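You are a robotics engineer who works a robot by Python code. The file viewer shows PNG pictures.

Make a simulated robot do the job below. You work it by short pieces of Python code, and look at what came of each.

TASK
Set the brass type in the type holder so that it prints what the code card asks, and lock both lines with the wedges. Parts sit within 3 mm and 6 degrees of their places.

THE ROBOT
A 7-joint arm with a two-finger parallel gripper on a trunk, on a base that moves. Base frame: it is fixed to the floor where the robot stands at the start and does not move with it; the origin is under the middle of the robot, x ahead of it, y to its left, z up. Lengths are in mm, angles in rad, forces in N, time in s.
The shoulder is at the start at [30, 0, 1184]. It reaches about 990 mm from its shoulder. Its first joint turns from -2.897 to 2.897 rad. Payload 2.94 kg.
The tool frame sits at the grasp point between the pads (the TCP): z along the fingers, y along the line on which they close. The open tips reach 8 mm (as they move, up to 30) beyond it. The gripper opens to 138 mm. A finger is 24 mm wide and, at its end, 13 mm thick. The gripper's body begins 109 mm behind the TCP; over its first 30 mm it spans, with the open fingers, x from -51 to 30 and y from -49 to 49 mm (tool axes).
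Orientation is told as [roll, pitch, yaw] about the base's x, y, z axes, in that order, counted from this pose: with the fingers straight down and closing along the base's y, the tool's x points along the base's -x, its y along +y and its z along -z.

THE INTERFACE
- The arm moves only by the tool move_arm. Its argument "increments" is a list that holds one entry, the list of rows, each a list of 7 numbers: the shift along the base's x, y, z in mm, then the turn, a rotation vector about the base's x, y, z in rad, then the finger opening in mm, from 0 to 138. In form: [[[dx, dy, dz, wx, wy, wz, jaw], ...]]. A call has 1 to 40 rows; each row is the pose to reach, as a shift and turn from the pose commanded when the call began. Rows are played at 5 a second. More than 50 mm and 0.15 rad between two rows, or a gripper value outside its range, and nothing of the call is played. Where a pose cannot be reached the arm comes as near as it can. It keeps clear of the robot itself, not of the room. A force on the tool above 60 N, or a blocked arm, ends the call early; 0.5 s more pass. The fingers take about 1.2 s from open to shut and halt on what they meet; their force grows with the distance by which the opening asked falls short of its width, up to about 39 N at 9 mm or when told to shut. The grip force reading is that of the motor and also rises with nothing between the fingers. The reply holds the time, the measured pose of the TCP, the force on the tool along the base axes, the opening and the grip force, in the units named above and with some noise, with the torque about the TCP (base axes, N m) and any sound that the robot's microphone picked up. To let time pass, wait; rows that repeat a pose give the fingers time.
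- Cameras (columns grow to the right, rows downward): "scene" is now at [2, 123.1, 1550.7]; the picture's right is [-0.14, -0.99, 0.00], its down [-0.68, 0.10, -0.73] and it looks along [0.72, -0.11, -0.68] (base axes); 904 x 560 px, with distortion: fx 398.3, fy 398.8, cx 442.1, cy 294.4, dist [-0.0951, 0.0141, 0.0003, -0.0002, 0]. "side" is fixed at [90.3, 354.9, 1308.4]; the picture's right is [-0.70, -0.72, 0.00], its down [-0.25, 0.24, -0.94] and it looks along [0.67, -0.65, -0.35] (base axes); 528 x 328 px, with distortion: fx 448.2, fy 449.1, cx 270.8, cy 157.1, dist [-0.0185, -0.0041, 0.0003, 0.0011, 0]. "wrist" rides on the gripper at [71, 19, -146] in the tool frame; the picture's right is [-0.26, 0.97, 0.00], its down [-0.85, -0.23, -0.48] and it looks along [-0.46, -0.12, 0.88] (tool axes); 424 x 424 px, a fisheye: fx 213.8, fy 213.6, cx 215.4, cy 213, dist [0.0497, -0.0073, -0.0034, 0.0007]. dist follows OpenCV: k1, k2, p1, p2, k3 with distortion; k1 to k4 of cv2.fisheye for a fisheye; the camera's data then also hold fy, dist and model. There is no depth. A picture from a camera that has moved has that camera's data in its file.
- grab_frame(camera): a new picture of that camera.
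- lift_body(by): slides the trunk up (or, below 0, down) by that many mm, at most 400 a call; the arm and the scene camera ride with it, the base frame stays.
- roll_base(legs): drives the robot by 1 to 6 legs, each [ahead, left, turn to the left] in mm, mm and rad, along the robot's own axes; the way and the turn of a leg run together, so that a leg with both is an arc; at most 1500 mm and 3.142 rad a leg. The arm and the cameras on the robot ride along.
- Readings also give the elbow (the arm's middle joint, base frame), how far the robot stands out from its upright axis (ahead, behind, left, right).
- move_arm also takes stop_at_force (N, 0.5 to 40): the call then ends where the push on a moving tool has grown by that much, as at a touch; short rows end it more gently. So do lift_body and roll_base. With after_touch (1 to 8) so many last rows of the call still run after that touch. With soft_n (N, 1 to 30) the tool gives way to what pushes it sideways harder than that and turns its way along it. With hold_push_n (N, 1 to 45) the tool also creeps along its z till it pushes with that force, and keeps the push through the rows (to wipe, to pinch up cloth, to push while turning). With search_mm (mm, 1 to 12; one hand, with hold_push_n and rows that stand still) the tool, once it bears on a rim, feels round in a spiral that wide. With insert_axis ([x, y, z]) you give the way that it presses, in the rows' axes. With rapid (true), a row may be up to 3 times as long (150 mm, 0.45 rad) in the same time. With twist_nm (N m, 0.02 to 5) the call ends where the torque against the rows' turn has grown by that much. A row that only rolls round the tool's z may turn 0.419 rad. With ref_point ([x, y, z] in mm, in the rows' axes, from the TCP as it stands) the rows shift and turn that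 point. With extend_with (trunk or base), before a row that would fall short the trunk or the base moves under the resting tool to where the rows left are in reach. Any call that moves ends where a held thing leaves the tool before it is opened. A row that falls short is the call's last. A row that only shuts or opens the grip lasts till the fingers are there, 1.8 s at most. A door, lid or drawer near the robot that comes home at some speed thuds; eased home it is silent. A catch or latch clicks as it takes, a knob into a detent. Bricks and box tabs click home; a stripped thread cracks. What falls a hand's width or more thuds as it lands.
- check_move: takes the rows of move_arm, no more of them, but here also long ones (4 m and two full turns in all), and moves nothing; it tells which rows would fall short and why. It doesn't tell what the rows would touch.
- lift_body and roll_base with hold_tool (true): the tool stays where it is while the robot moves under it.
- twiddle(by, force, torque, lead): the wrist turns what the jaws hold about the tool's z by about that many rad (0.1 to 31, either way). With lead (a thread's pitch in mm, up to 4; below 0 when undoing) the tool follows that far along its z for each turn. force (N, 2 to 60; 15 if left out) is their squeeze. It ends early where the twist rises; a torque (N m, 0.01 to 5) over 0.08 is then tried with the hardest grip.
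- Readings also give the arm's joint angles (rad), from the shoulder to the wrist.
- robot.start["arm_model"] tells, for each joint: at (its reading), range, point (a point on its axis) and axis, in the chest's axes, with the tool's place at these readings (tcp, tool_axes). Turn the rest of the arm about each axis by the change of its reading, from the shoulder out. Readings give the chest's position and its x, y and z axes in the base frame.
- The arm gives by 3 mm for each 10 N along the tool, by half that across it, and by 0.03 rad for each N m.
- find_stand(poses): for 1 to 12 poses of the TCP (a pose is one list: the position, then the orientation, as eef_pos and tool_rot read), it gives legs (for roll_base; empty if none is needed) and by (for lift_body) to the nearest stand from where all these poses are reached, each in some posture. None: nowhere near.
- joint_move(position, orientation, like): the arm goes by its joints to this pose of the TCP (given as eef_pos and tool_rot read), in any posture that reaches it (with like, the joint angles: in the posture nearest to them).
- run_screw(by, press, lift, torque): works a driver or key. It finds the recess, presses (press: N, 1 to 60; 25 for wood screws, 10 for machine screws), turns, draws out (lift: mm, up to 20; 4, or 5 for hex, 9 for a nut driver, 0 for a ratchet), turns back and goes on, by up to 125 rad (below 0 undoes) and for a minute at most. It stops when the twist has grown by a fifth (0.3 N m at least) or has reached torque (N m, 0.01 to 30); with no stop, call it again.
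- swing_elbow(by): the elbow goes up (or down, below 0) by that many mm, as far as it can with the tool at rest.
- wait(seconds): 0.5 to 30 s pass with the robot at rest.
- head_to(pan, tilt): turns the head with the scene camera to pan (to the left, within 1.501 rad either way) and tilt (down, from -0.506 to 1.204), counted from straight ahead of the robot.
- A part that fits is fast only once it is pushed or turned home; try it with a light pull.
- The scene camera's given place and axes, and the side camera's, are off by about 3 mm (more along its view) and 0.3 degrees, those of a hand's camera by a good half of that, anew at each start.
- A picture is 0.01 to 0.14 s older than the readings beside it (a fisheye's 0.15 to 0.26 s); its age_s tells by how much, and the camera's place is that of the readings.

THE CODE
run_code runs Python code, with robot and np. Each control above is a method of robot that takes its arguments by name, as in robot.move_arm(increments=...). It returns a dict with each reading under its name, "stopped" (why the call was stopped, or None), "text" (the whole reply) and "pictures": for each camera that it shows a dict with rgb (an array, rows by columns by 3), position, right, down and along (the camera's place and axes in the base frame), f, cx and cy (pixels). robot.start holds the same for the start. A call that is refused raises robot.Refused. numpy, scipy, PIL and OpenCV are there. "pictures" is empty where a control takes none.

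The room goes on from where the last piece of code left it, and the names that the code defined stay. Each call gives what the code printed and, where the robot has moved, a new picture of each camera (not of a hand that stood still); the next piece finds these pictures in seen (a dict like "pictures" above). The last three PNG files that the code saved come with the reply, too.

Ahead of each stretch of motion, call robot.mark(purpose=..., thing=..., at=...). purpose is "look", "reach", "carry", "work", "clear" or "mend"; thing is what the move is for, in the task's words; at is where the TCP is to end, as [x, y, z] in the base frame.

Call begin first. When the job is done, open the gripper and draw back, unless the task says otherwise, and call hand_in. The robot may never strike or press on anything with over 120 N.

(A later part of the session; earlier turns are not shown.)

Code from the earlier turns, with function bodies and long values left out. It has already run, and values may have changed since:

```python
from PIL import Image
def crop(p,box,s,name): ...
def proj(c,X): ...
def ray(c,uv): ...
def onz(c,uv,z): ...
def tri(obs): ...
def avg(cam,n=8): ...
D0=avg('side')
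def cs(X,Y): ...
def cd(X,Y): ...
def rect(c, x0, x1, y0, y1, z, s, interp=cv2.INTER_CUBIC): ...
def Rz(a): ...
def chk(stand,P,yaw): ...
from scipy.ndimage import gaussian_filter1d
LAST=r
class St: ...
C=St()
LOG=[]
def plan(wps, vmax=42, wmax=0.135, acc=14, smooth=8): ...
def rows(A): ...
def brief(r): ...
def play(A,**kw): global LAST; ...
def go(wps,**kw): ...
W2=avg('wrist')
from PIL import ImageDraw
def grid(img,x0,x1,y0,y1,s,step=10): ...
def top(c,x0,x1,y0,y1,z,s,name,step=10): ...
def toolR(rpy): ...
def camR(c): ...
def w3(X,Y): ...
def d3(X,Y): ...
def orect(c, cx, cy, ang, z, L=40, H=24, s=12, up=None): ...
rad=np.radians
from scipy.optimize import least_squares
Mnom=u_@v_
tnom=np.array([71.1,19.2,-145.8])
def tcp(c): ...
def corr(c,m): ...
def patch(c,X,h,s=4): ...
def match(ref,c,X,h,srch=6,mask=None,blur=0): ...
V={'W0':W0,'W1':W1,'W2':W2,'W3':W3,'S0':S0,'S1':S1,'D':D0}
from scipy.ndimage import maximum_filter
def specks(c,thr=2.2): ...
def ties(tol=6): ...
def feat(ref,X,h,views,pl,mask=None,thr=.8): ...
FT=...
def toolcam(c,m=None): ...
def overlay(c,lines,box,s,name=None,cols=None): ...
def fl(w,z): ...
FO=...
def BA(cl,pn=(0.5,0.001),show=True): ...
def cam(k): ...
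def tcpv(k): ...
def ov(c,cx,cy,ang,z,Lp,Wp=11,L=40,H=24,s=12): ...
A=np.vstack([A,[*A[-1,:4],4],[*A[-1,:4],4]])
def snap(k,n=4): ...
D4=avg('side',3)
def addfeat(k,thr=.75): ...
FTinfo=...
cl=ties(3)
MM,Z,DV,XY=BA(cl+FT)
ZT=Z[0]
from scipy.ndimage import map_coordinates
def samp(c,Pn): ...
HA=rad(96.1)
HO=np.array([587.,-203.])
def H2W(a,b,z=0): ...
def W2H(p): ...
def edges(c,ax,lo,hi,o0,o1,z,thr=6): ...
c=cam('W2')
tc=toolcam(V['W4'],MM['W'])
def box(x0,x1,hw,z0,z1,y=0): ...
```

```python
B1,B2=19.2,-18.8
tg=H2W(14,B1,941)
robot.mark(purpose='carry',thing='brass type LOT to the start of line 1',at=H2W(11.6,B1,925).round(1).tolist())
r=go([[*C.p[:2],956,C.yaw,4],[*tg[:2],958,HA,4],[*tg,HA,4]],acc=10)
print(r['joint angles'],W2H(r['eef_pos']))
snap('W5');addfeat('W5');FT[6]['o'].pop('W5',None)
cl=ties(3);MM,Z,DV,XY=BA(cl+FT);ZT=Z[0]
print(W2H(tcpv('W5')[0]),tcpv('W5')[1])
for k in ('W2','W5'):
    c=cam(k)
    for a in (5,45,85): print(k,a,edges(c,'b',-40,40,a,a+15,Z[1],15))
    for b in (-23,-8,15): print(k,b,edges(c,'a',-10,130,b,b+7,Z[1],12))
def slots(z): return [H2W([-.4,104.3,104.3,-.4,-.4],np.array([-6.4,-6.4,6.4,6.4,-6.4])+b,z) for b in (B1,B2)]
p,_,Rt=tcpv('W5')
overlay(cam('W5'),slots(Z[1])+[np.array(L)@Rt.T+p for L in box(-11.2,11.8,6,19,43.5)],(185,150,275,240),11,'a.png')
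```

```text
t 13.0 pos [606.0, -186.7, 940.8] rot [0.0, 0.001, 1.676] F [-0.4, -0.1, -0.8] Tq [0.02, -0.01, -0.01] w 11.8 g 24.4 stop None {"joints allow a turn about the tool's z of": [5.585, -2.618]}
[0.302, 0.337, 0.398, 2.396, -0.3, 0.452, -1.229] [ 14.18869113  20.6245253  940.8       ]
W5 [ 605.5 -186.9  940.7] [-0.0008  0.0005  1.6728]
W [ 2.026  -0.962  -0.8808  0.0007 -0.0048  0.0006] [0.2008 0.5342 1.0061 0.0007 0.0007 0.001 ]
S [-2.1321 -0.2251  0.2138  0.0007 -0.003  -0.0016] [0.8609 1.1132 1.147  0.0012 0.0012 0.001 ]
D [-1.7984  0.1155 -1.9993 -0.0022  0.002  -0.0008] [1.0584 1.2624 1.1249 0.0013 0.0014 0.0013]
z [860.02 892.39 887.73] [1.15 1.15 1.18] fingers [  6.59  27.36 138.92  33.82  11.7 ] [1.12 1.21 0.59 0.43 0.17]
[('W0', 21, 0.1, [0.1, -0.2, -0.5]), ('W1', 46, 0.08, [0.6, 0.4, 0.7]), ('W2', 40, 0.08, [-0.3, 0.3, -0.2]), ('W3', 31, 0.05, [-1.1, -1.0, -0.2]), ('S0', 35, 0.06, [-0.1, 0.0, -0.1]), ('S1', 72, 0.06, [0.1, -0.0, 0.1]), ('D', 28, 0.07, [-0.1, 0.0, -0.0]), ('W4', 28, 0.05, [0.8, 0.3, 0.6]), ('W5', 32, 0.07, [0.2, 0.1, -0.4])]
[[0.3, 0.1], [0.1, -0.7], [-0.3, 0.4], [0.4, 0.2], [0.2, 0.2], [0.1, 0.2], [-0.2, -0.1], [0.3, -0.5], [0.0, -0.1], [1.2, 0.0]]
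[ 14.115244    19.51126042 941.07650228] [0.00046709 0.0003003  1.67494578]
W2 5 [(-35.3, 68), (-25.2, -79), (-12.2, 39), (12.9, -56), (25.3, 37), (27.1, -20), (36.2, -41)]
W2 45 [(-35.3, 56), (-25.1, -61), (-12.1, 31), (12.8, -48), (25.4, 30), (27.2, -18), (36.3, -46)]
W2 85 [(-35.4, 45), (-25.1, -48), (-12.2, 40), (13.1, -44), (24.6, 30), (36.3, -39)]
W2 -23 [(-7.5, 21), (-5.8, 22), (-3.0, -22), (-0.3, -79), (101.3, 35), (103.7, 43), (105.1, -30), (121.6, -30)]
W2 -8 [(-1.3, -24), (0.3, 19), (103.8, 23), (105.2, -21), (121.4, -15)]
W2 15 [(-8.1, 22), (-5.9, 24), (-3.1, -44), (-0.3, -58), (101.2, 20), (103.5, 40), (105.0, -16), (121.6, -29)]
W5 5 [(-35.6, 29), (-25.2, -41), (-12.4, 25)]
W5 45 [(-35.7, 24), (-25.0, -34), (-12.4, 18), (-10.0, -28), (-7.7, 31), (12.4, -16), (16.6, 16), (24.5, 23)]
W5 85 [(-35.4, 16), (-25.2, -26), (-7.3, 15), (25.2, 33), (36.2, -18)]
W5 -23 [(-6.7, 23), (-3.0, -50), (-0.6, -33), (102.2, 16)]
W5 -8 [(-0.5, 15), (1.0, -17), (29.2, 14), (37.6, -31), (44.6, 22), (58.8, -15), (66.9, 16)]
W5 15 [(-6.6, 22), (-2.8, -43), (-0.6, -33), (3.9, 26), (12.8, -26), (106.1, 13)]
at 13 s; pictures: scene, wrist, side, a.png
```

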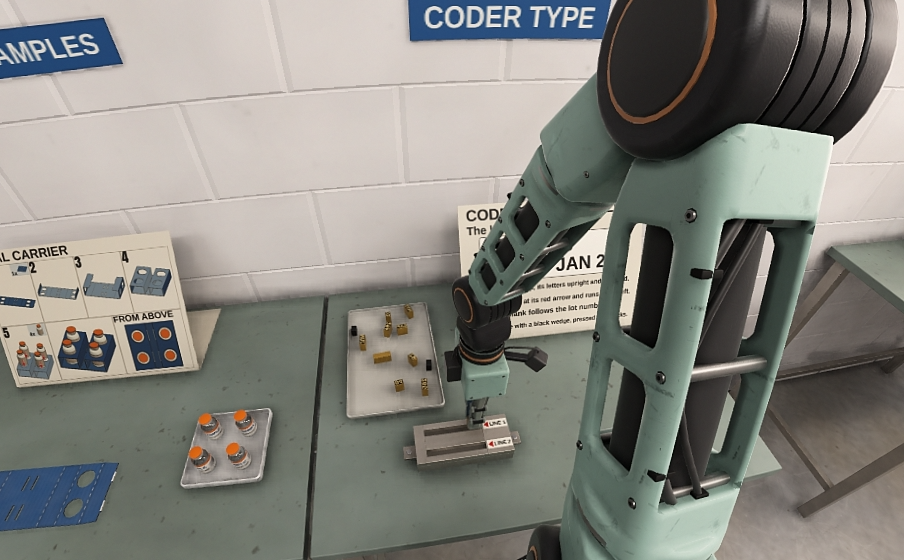

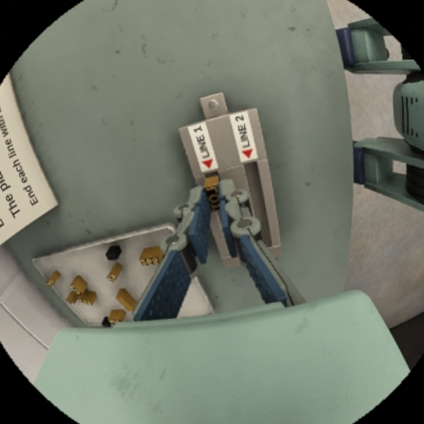

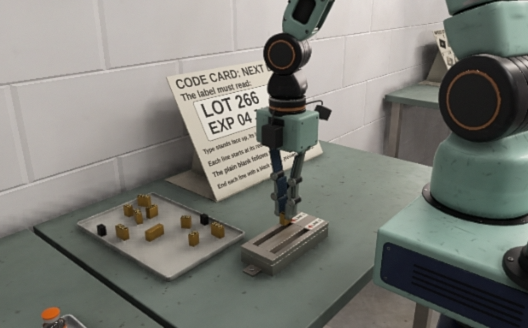

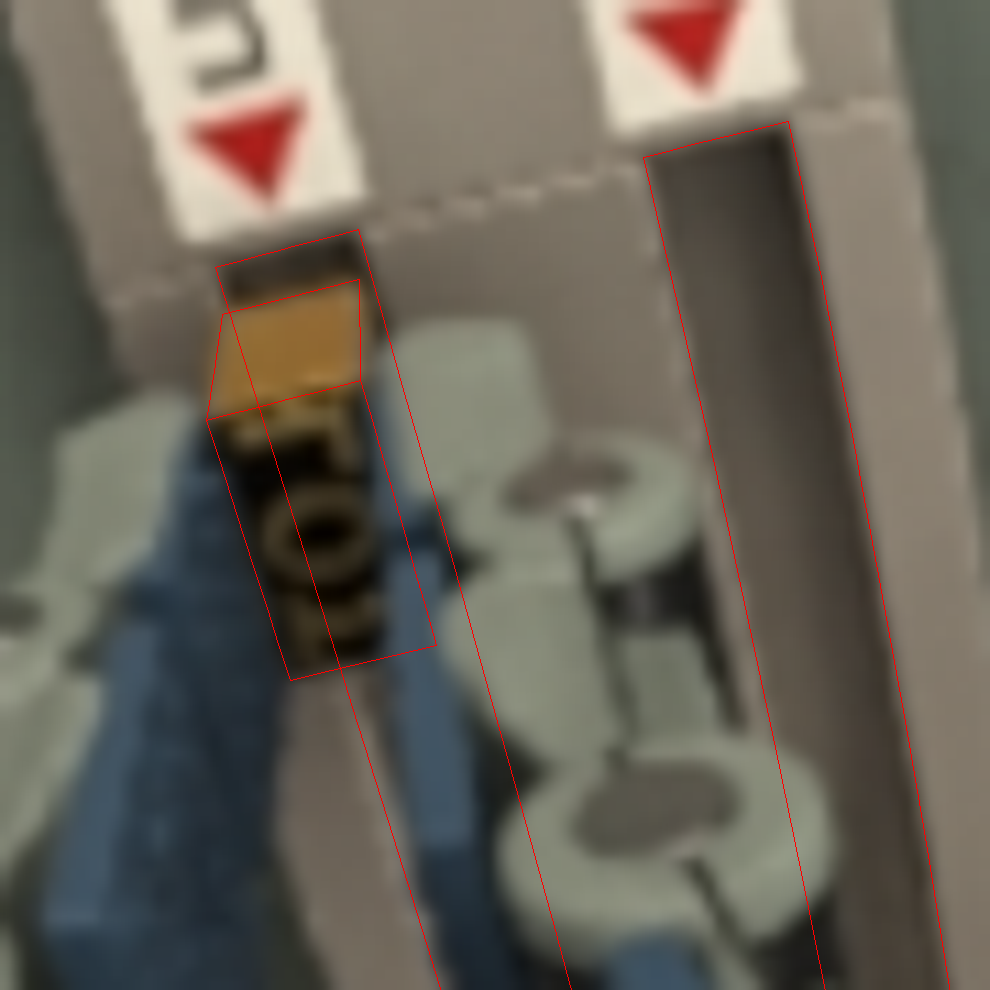

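```python
def line(p1,step,jaw=None,yaw=None,p0=None):
    p0=C.p if p0 is None else np.array(p0,float);p1=np.array(p1,float);n=max(1,int(np.ceil(np.linalg.norm(p1-p0)/step)))
    return np.array([[*(p0+(p1-p0)*(i+1)/n),C.yaw if yaw is None else yaw,C.jaw if jaw is None else jaw] for i in range(n)])
def HF(r):
    F=np.array(r.get('mean force',r['contact_force']));d=np.array([np.cos(HA),np.sin(HA)]);u=np.array([d[1],-d[0]])
    print('  holder a,b,z',W2H(r['eef_pos']).round(1),'F a,b,z',np.round([F[:2]@d,F[:2]@u,F[2]],1))
m=H2W(13.5,18.9,938.5)
A=np.vstack([line(m,3),line(H2W(13.5,18.9,921),1.6,p0=m)])
r=play(A,stop_at_force=3);HF(r);print(r['text'])
def locate(k,show=True):
    # pose of this view from the holder's labels and the table specks
    global MM,Z,DV,XY,ZT,cl
    addfeat(k)
    for i in GONE: FT[i]['o'].pop(k,None)
    cl=ties(3);MM,Z,DV,XY=BA(cl+FT,show=False);ZT=Z[0]
    if show: print(k,'TCP',tcpv(k)[0].round(2),'holder',W2H(tcpv(k)[0]).round(2),tcpv(k)[1].round(4),'Z',Z.round(2))
GONE=[6]
snap('W6');locate('W6')
def held(k,x0,x1,z0,z1,name='a.png',bx=(175,150,265,240),hw=6):
    p,_,Rt=tcpv(k);overlay(cam(k),slots(Z[1])+[np.array(L)@Rt.T+p for L in box(x0,x1,hw,z0,z1)],bx,11,name,cols=[(0,255,255)]*2+[(255,0,0)]*2)
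held('W6',-11.2,11.8,19,43.5)
```

```text
t 15.8 pos [604.9, -187.2, 925.7] rot [-0.002, 0.001, 1.674] F [0.7, 1.1, -0.2] Tq [0.0, 0.02, 0.02] w 11.8 g 25.4 stop stopped in row 12: the force on the tool changed by as much as was asked; the commanded pose now lies on the row's line, as far along as the tool got {"joints allow a turn about the tool's z of": [5.585, -2.618], 'stopped in row 12': "the force on the tool changed by as much as was asked; the commanded pose now lies on the row's line, as far along as the tool got"}
  holder a,b,z [ 13.8  19.5 925.7] F a,b,z [ 1.   0.8 -0.2]
t: 15.8
eef_pos: [604.9, -187.2, 925.7]
tool_rot: [-0.002, 0.001, 1.674]
contact_force: [0.7, 1.1, -0.2]
wrist_torque: [0.0, 0.02, 0.02]
width: 11.8
grip_force: 25.4
joint angles: [0.269, 0.38, 0.36, 2.402, -0.346, 0.403, -1.189]
elbow: [451.2, -252.7, 1506.3]
joints allow a turn about the tool's z of: [5.585, -2.618]
trunk travel left (down, up): [-404.0, 50.0]
robot x, y, heading: [260.8, -241.4, 0.101]
stands out: [401.0, 283.0, 283.0, 283.0]
chest position: [256.9, -241.2, 1183.8]
chest axes: [[0.9951, 0.0993, 0.0], [-0.0993, 0.9951, 0.0], [0.0, 0.0, 1.0]]
head pan, tilt: [-0.145, 0.75]
stopped in row 12: the force on the tool changed by as much as was asked; the commanded pose now lies on the row's line, as far along as the tool got
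W6 [ 604.6 -187.2  925.7] [-0.0007  0.      1.6739]
W6 TCP [ 604.85 -187.49  924.92] holder [ 13.53  19.39 924.92] [-0.0006  0.0004  1.6734] Z [860.33 892.68 888.04]
at 16 s; pictures: scene, wrist, side, a.png
```

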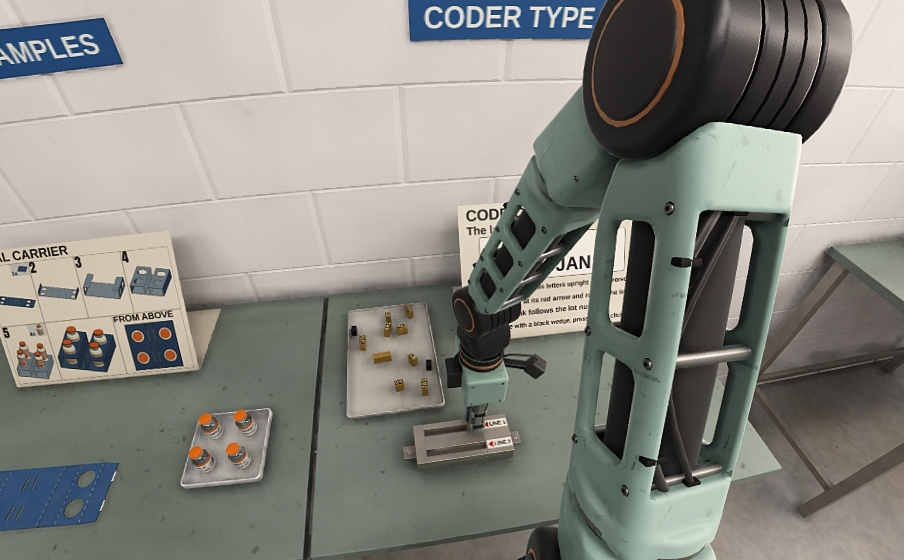

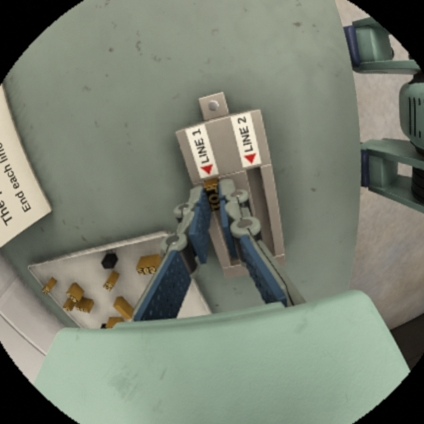

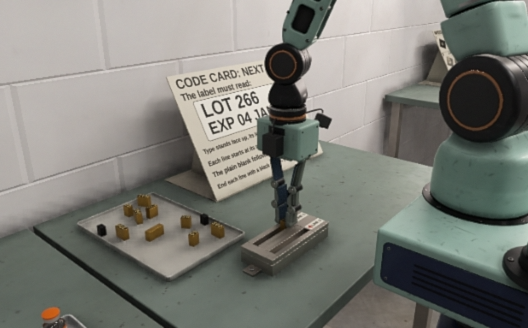

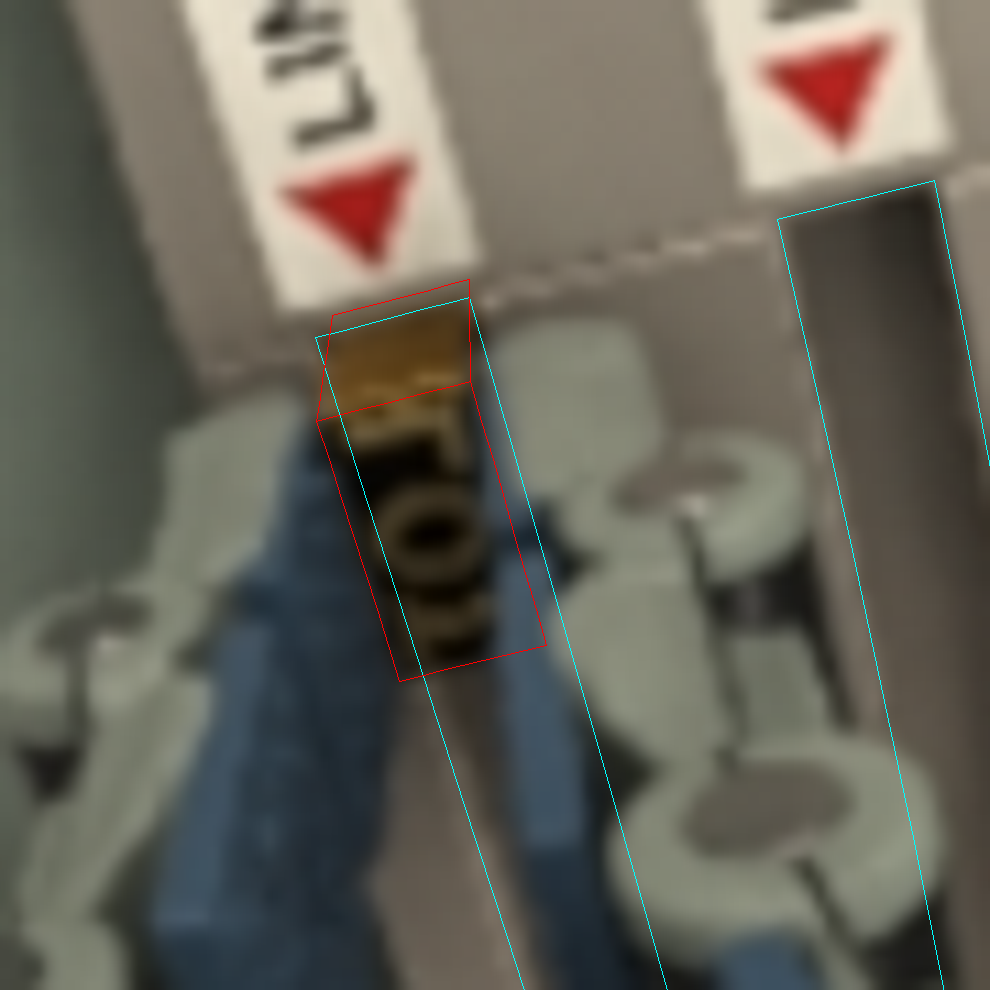

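```python
import re
def brief(r):
    ex={k:v for k,v in r.items() if k not in robot.start and k!='pictures' and not k.startswith('joints allow') and not k.startswith('stopped in')}
    print('t',r['t'],'pos',r['eef_pos'],'rot',r['tool_rot'],'F',r['contact_force'],'Tq',r['wrist_torque'],'w',r['width'],'g',r['grip_force'],'stop',r['stopped'],ex)
def play(A,**kw):
    global LAST
    A=np.array(A,float);B=np.vstack([[*C.p,C.yaw,C.jaw],A])
    r=robot.move_arm(increments=[rows(A)],**kw);LAST=r;e=A[-1].copy()
    if r['stopped']:
        m=re.search(r'row (\d+)',r['stopped'])
        if m and "row's line" in r['stopped']:
            i=int(m.group(1));d=B[i]-B[i-1];n=d[:3]@d[:3];t=(np.array(r['eef_pos'])-B[i-1,:3])@d[:3]/n if n>1e-9 else 1
            e=B[i-1]+t*d;e[4]=B[i,4]
        else: e[:3]=r['eef_pos'];e[3]=r['tool_rot'][2]
    C.p=e[:3].copy();C.yaw=e[3];C.jaw=e[4];LOG.append((e.copy(),r));brief(r);return r
C.p=H2W(13.5,18.9,925.3)
r=play(line(H2W(10.9,18.9,925.4),0.9),stop_at_force=3);HF(r)
snap('W7');locate('W7');held('W7',-11.2,11.8,19,43.5)
ims=[ov(cam(k),860,-19.5,rad(170),Z[2],26,12) for k in ('W4','W5','W7')]+[ov(cam(k),860,-19.5,rad(170),Z[2],26,12) for k in ('S1','S0','D')]
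Image.fromarray(np.vstack([np.hstack(ims[:3]),np.hstack(ims[3:])])).save('b.png')
```

```text
t 16.9 pos [605.3, -189.4, 924.2] rot [-0.002, -0.002, 1.677] F [-0.2, 3.3, -0.5] Tq [0.09, 0.01, 0.02] w 11.8 g 25.3 stop None {}
  holder a,b,z [ 11.6  19.6 924.2] F a,b,z [ 3.3  0.2 -0.5]
W7 [ 605.2 -187.9  924.4] [-0.002  -0.0012  1.6739]
W7 TCP [ 604.83 -188.66  924.74] holder [ 12.36  19.26 924.74] [-0.0015 -0.0011  1.6741] Z [860.41 892.74 888.08]
at 17 s; pictures: scene, wrist, side, a.png, b.png
```

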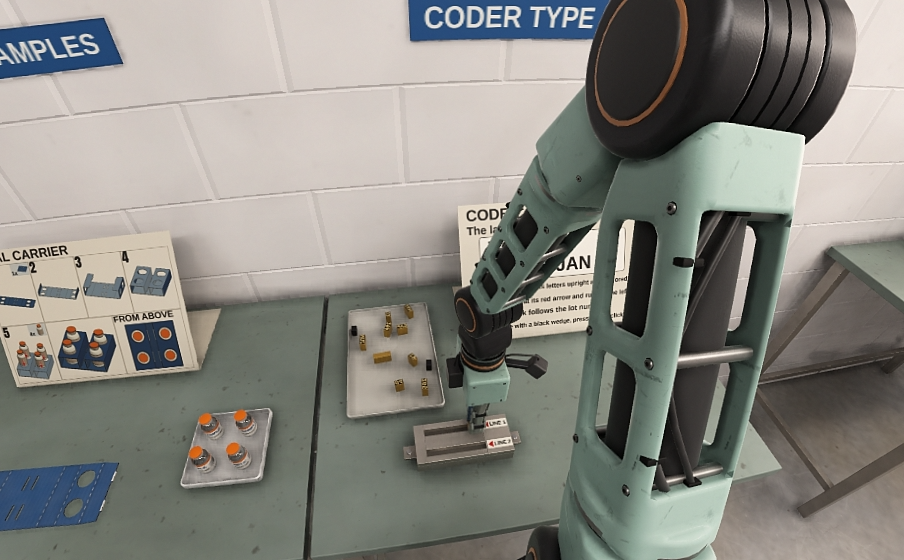

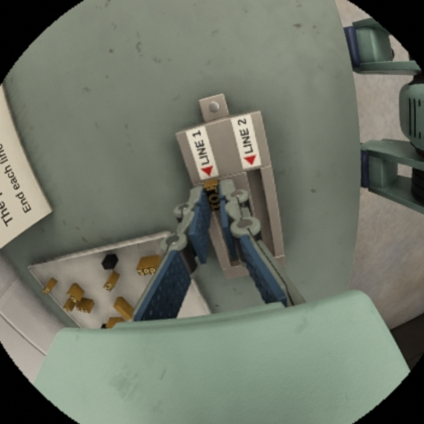

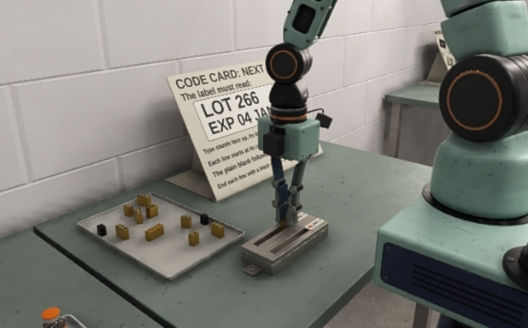

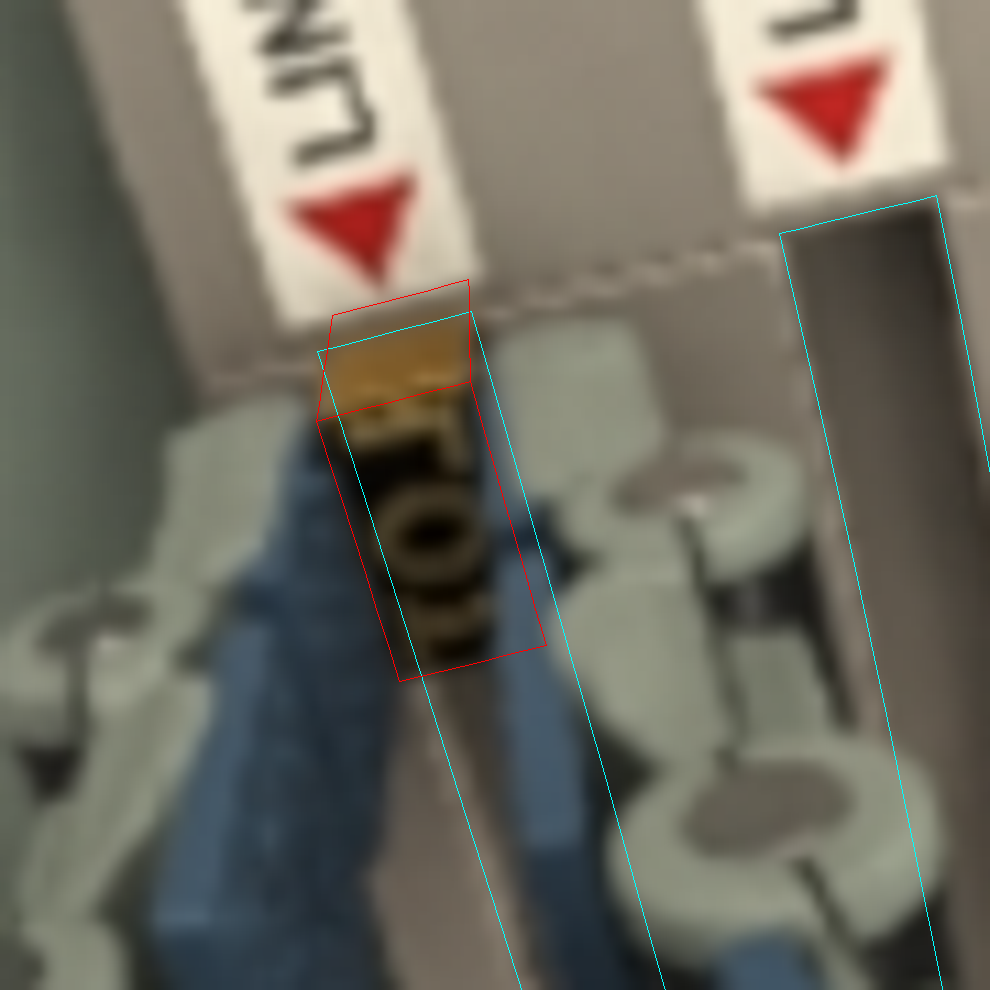

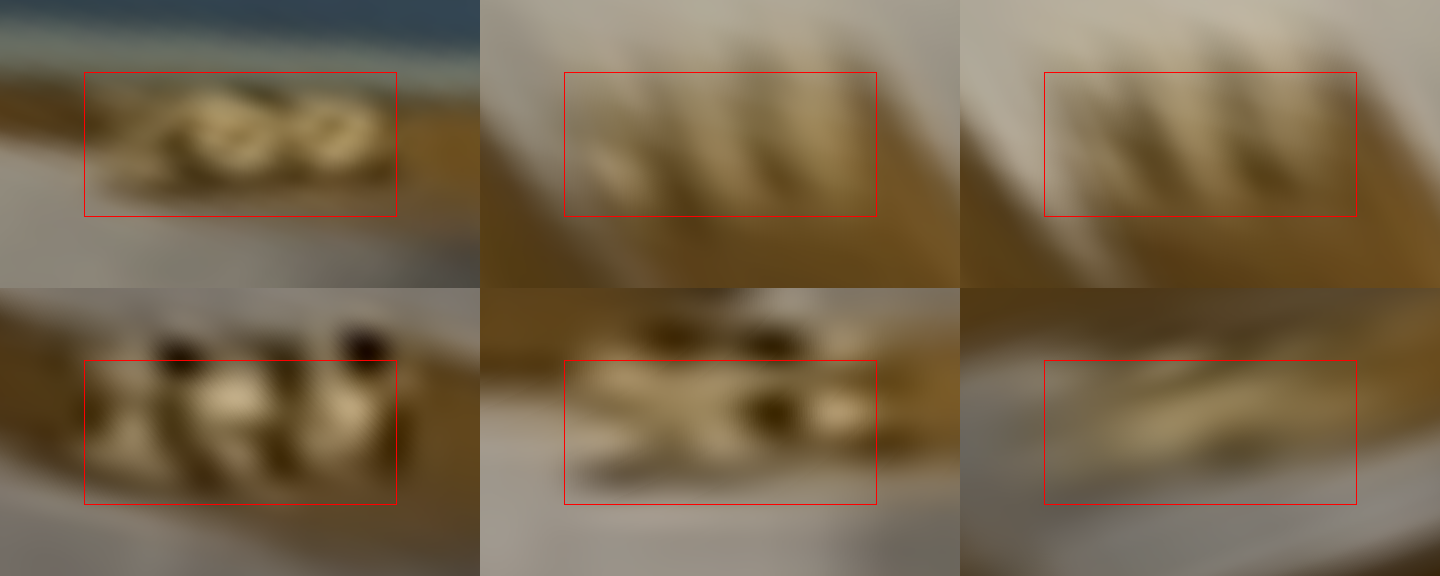

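```python
def release_to(thing,nxt,p,yaw,jaw=30,zt=950):
    robot.mark(purpose='clear',thing=thing,at=[*C.p[:2].round(1),float(C.p[2].round(1))])
    r=play([[*C.p,C.yaw,21]])
    robot.mark(purpose='reach',thing=nxt,at=[float(p[0]),float(p[1]),906.5])
    A=plan([[*C.p[:2],zt+6,C.yaw,21],[*p,yaw,jaw]],acc=12)
    return play(A)
r=release_to('brass type LOT','brass type EXP',[860,-50,938],rad(100))
snap('W8',6);locate('W8')
top(cam('W8'),740,950,-130,80,Z[2],5.5,'a.png')
ims=[ov(cam('W8'),*q,s=12) for q in [(860,-50,rad(100),Z[2],23,12),(860,-18.5,rad(167),Z[2],26,12),(917,-64,rad(210),Z[2],26,12),(901,-19,rad(0),Z[2],17,12),(772.8,-73.9,rad(218),Z[2],17,12),(825,36,rad(5),Z[2],26,12)]]
Image.fromarray(np.vstack([np.hstack(ims[:3]),np.hstack(ims[3:])])).save('b.png')
crop(avg('side',4),(235,195,335,280),10,'c.png')
```

```text
t 17.4 pos [604.7, -190.1, 925.5] rot [-0.002, -0.002, 1.677] F [0.3, 0.9, 0.0] Tq [0.02, 0.02, -0.01] w 21.2 g 0.0 stop None {'mean force': [0.06, 1.04, 0.02]}
t 20.2 pos [859.4, -50.1, 938.0] rot [0.005, 0.003, 1.742] F [-0.4, 1.0, 0.0] Tq [0.02, 0.01, 0.02] w 28.3 g 0.1 stop None {}
W8 [859.5 -49.2 936.8] [0.0053 0.0026 1.7415]
W8 TCP [859.7  -50.15 937.29] holder [123.01 287.4  937.29] [0.0057 0.003  1.7414] Z [860.45 892.78 888.31]
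at 20 s; pictures: scene, wrist, side, a.png, b.png, c.png
```

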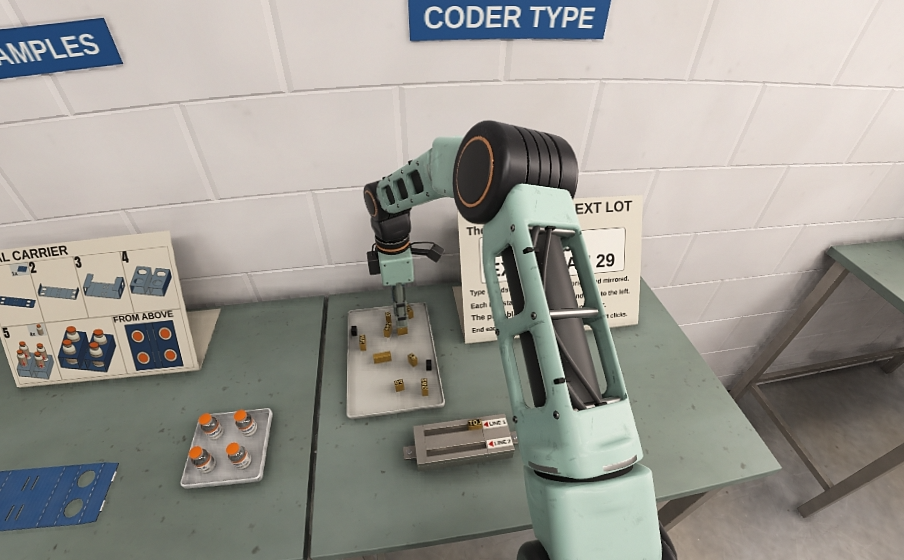

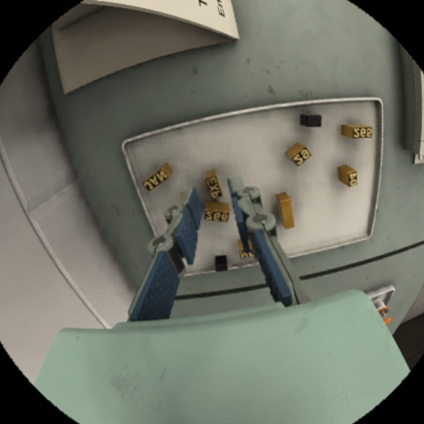

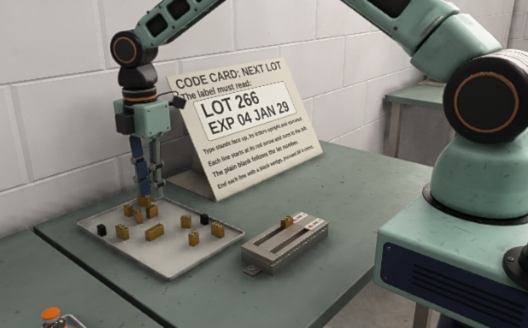

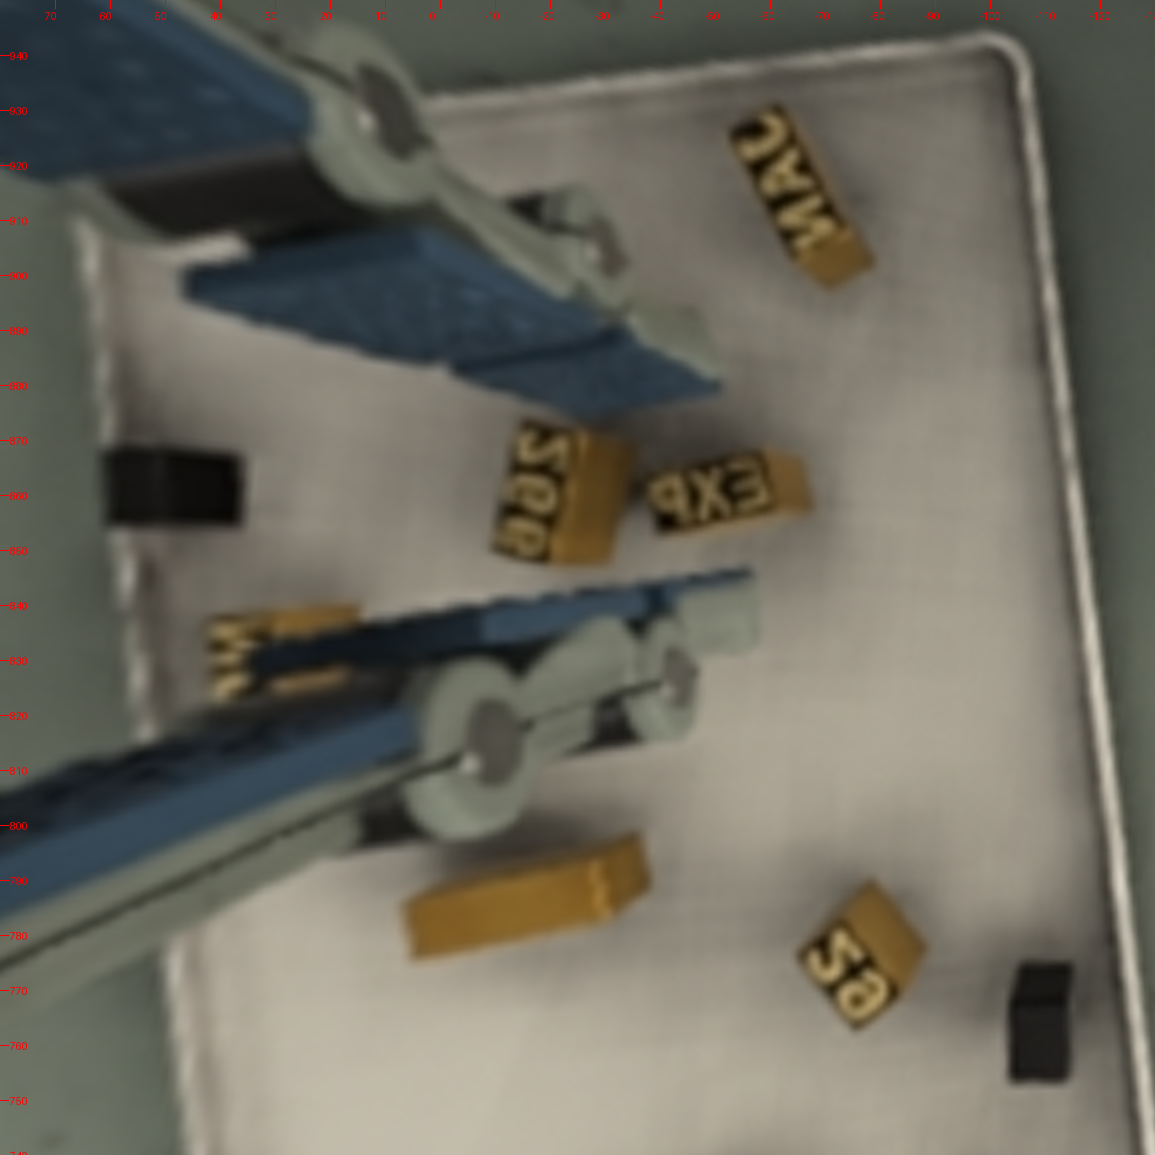

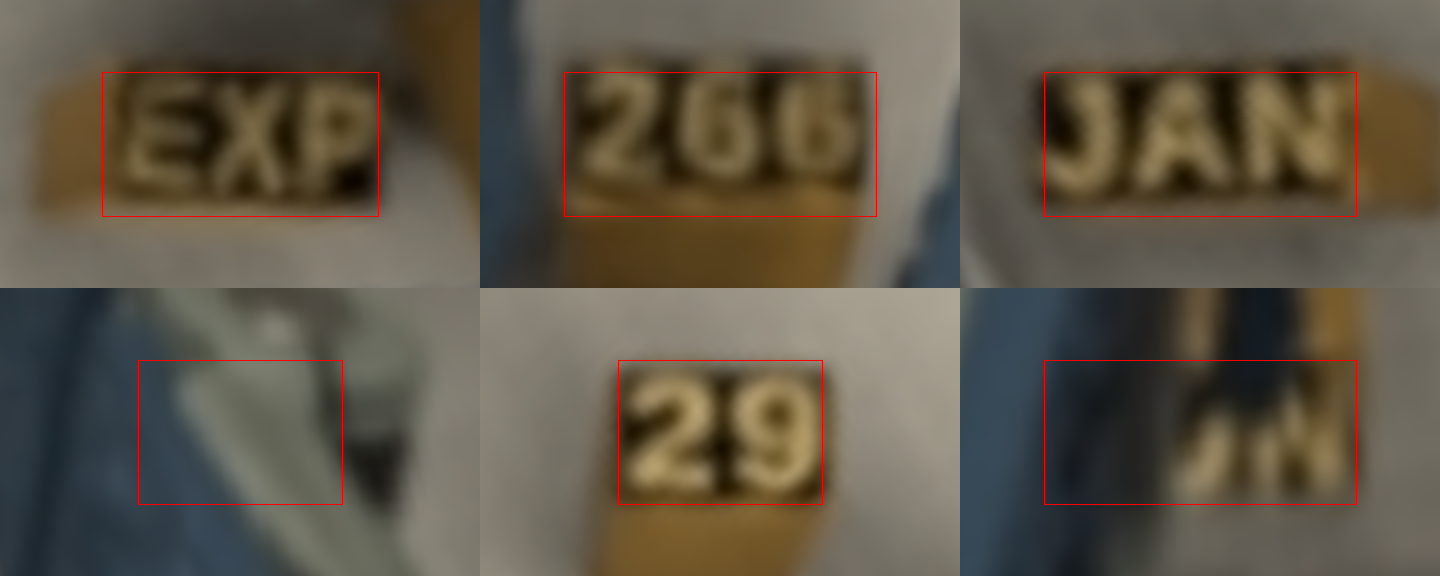

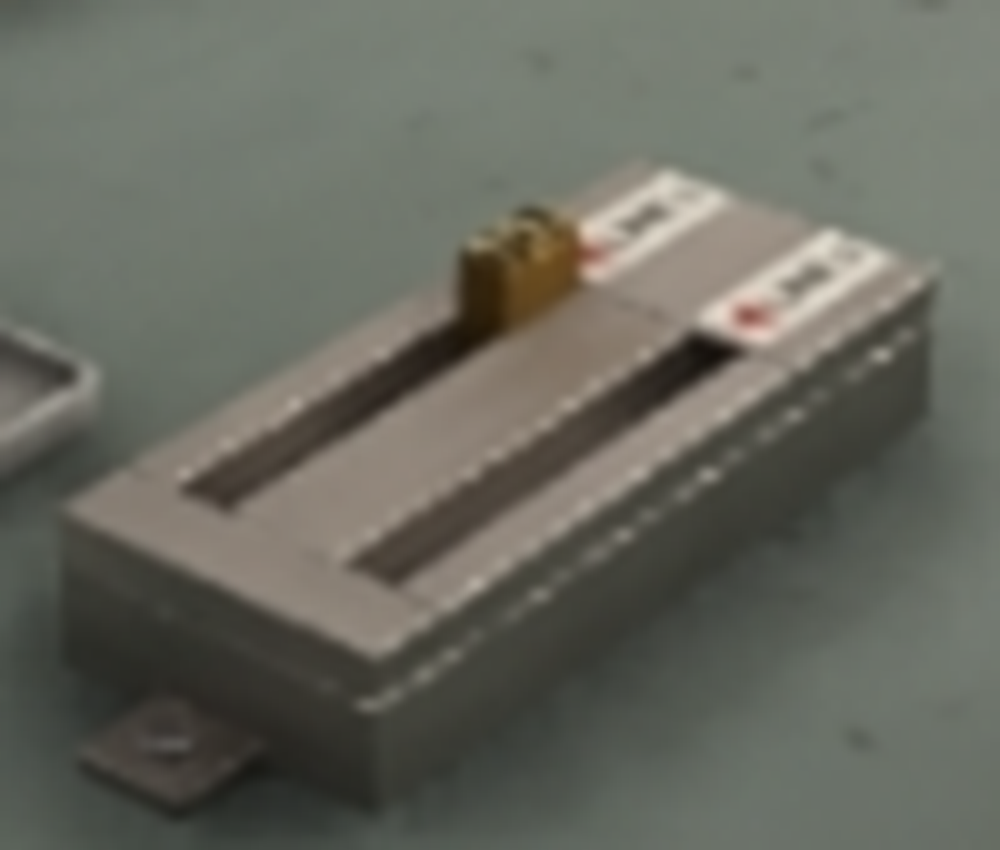

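```python
def grip(thing,p,yaw,z=906.5,jaw=23,shut=4):
    robot.mark(purpose='reach',thing=thing,at=[round(float(p[0]),1),round(float(p[1]),1),z])
    A=plan([[p[0],p[1],z+16,yaw,jaw],[p[0],p[1],z,yaw,jaw]],acc=6,smooth=4)
    return play(np.vstack([A,[*A[-1,:4],shut],[*A[-1,:4],shut]]))
def carry(thing,a,b,yaw,zh,aend,zend,zt=972,via=None):
    tg=H2W(a,b,zh)
    robot.mark(purpose='carry',thing=thing,at=H2W(aend,b,zend).round(1).tolist())
    A=plan([[*C.p[:2],957,C.yaw,C.jaw]]+([] if via is None else via)+[[*tg[:2],zt,yaw,C.jaw],[*tg,yaw,C.jaw]],acc=10)
    t=robot.check_move(increments=[rows(A)])['text'];assert 'every row' in t,t
    r=play(A);print(r['joint angles']);return r
r=grip('brass type EXP',[861.1,-49.2],rad(101))
snap('W9')
assert 10.5<r['width']<13
r=carry('brass type EXP to the start of line 2',14,B2-.3,HA,941,12,925,zt=972)
snap('W10');locate('W9');locate('W10');held('W10',-11.5,11.5,18.5,43)
```

```text
t 22.4 pos [861.8, -48.6, 905.8] rot [0.002, 0.002, 1.762] F [-0.3, 0.0, -1.0] Tq [-0.03, -0.01, -0.01] w 12.1 g 30.0 stop None {'mean force': [0.15, -0.24, 0.55]}
W9 [861.4 -48.4 906.2] [0.0051 0.0003 1.7618]
t 23.9 pos [803.2, -76.3, 958.5] rot [-0.005, 0.001, 1.749] F [0.6, -0.5, 0.4] Tq [-0.01, 0.03, 0.0] w 3.0 g 0.1 stop stopped in row 5: the held thing left the tool; the commanded pose is now the measured one {}
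[0.075, 0.726, 0.398, 1.614, -0.347, 0.867, -1.19]
W10 [803.1 -76.9 957.8] [-0.0045 -0.0001  1.7478]
W9 TCP [862.03 -49.02 906.21] holder [123.88 289.84 906.21] [0.0042 0.0007 1.7628] Z [860.56 892.88 888.49]
W10 TCP [802.5  -76.9  958.55] holder [102.49 227.68 958.55] [-0.0043 -0.0004  1.7477] Z [860.54 892.87 888.24]
at 24 s; pictures: scene, wrist, side, a.png
```

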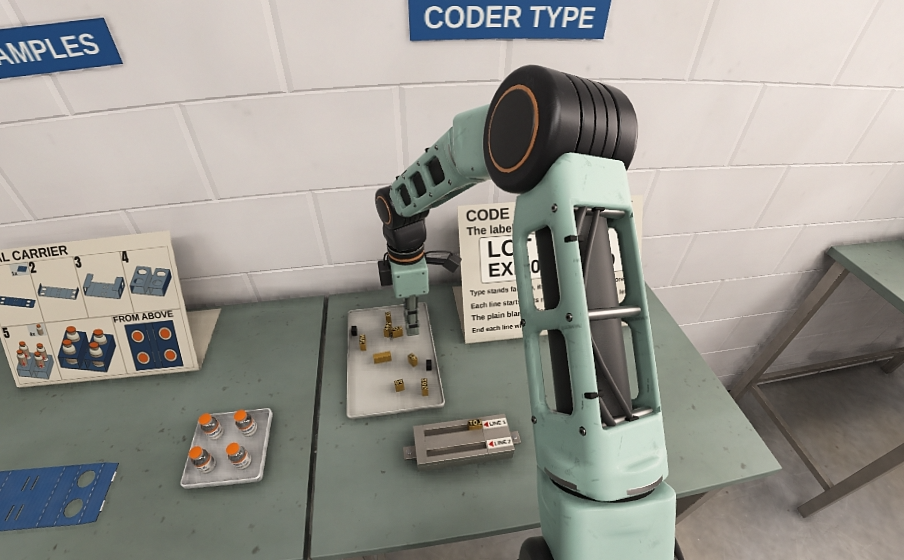

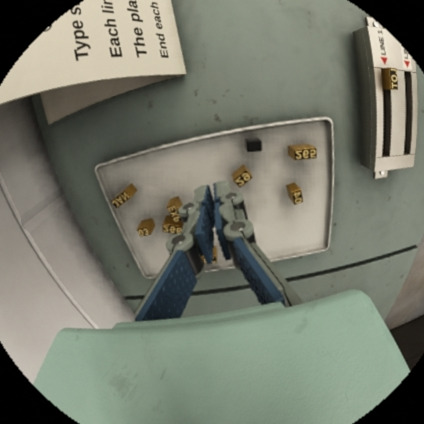

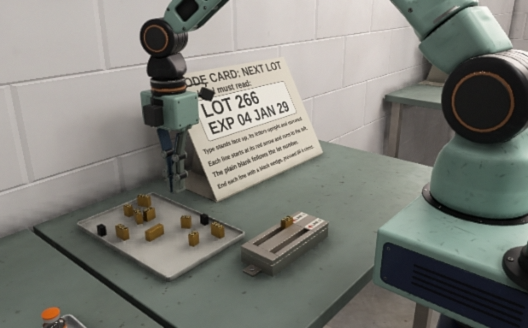

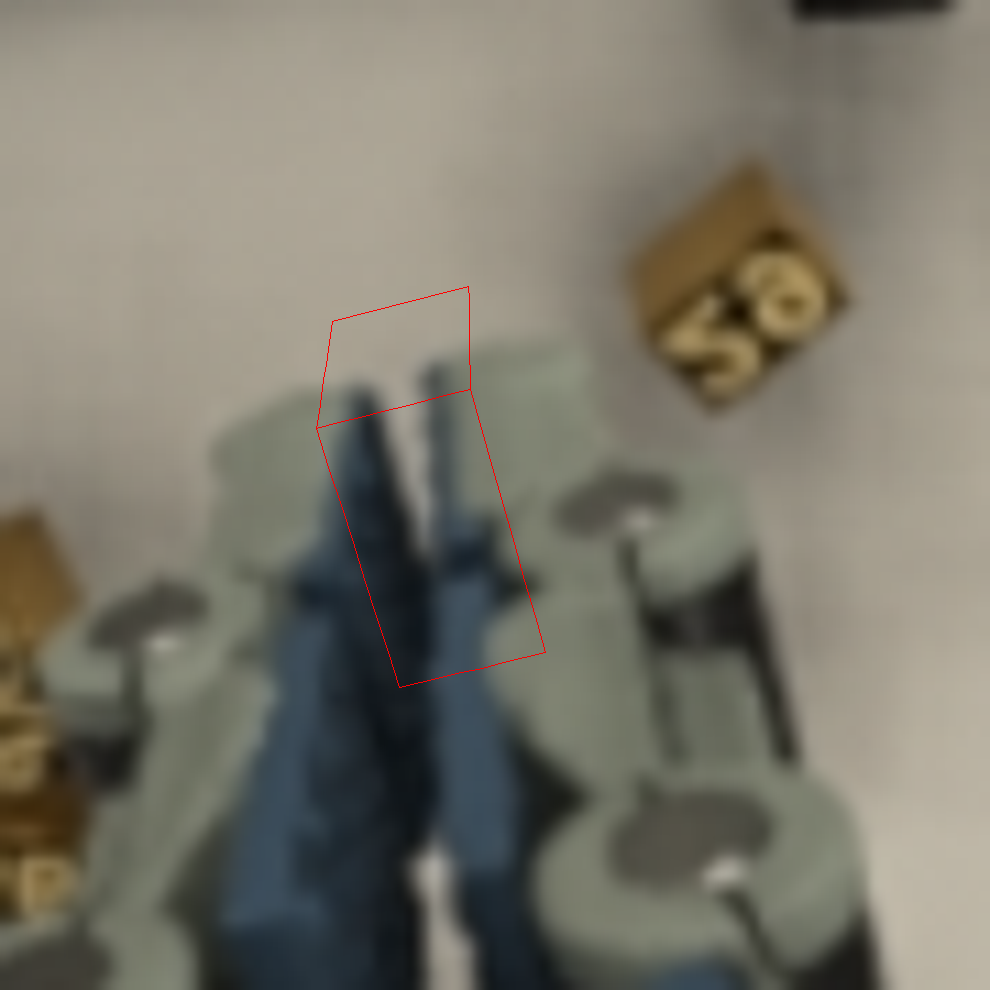

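```python
top(cam('W10'),820,940,-90,10,Z[2],8,'a.png')
a=overlay(toolcam(V['W4'],MM['W']),box(-11.5,11.5,6,19,43.5),(170,160,260,270),8);b=overlay(toolcam(V['W9'],MM['W']),box(-11.5,11.5,6,19,43.5),(170,160,260,270),8)
Image.fromarray(np.hstack([a,b])).save('b.png')
Dn=avg('side',4)
a=overlay(D0,[],(110,185,170,235),12);b=overlay(Dn,[],(110,185,170,235),12)
Image.fromarray(np.hstack([a,b])).save('c.png');print(LAST['text'])
```

```text
t: 23.9
eef_pos: [803.2, -76.3, 958.5]
tool_rot: [-0.005, 0.001, 1.749]
contact_force: [0.6, -0.5, 0.4]
wrist_torque: [-0.01, 0.03, 0.0]
width: 3.0
grip_force: 0.1
joint angles: [0.075, 0.726, 0.398, 1.614, -0.347, 0.867, -1.19]
elbow: [550.8, -217.2, 1432.6]
joints allow a turn about the tool's z of: [5.061, -2.269]
trunk travel left (down, up): [-404.0, 50.0]
robot x, y, heading: [260.8, -241.4, 0.101]
stands out: [609.0, 283.0, 283.0, 283.0]
chest position: [257.2, -241.1, 1183.8]
chest axes: [[0.9951, 0.0993, -0.0002], [-0.0993, 0.9951, 0.0], [0.0002, 0.0001, 1.0]]
head pan, tilt: [-0.145, 0.75]
stopped in row 5: the held thing left the tool; the commanded pose is now the measured one
at 24 s; pictures: a.png, b.png, c.png
```

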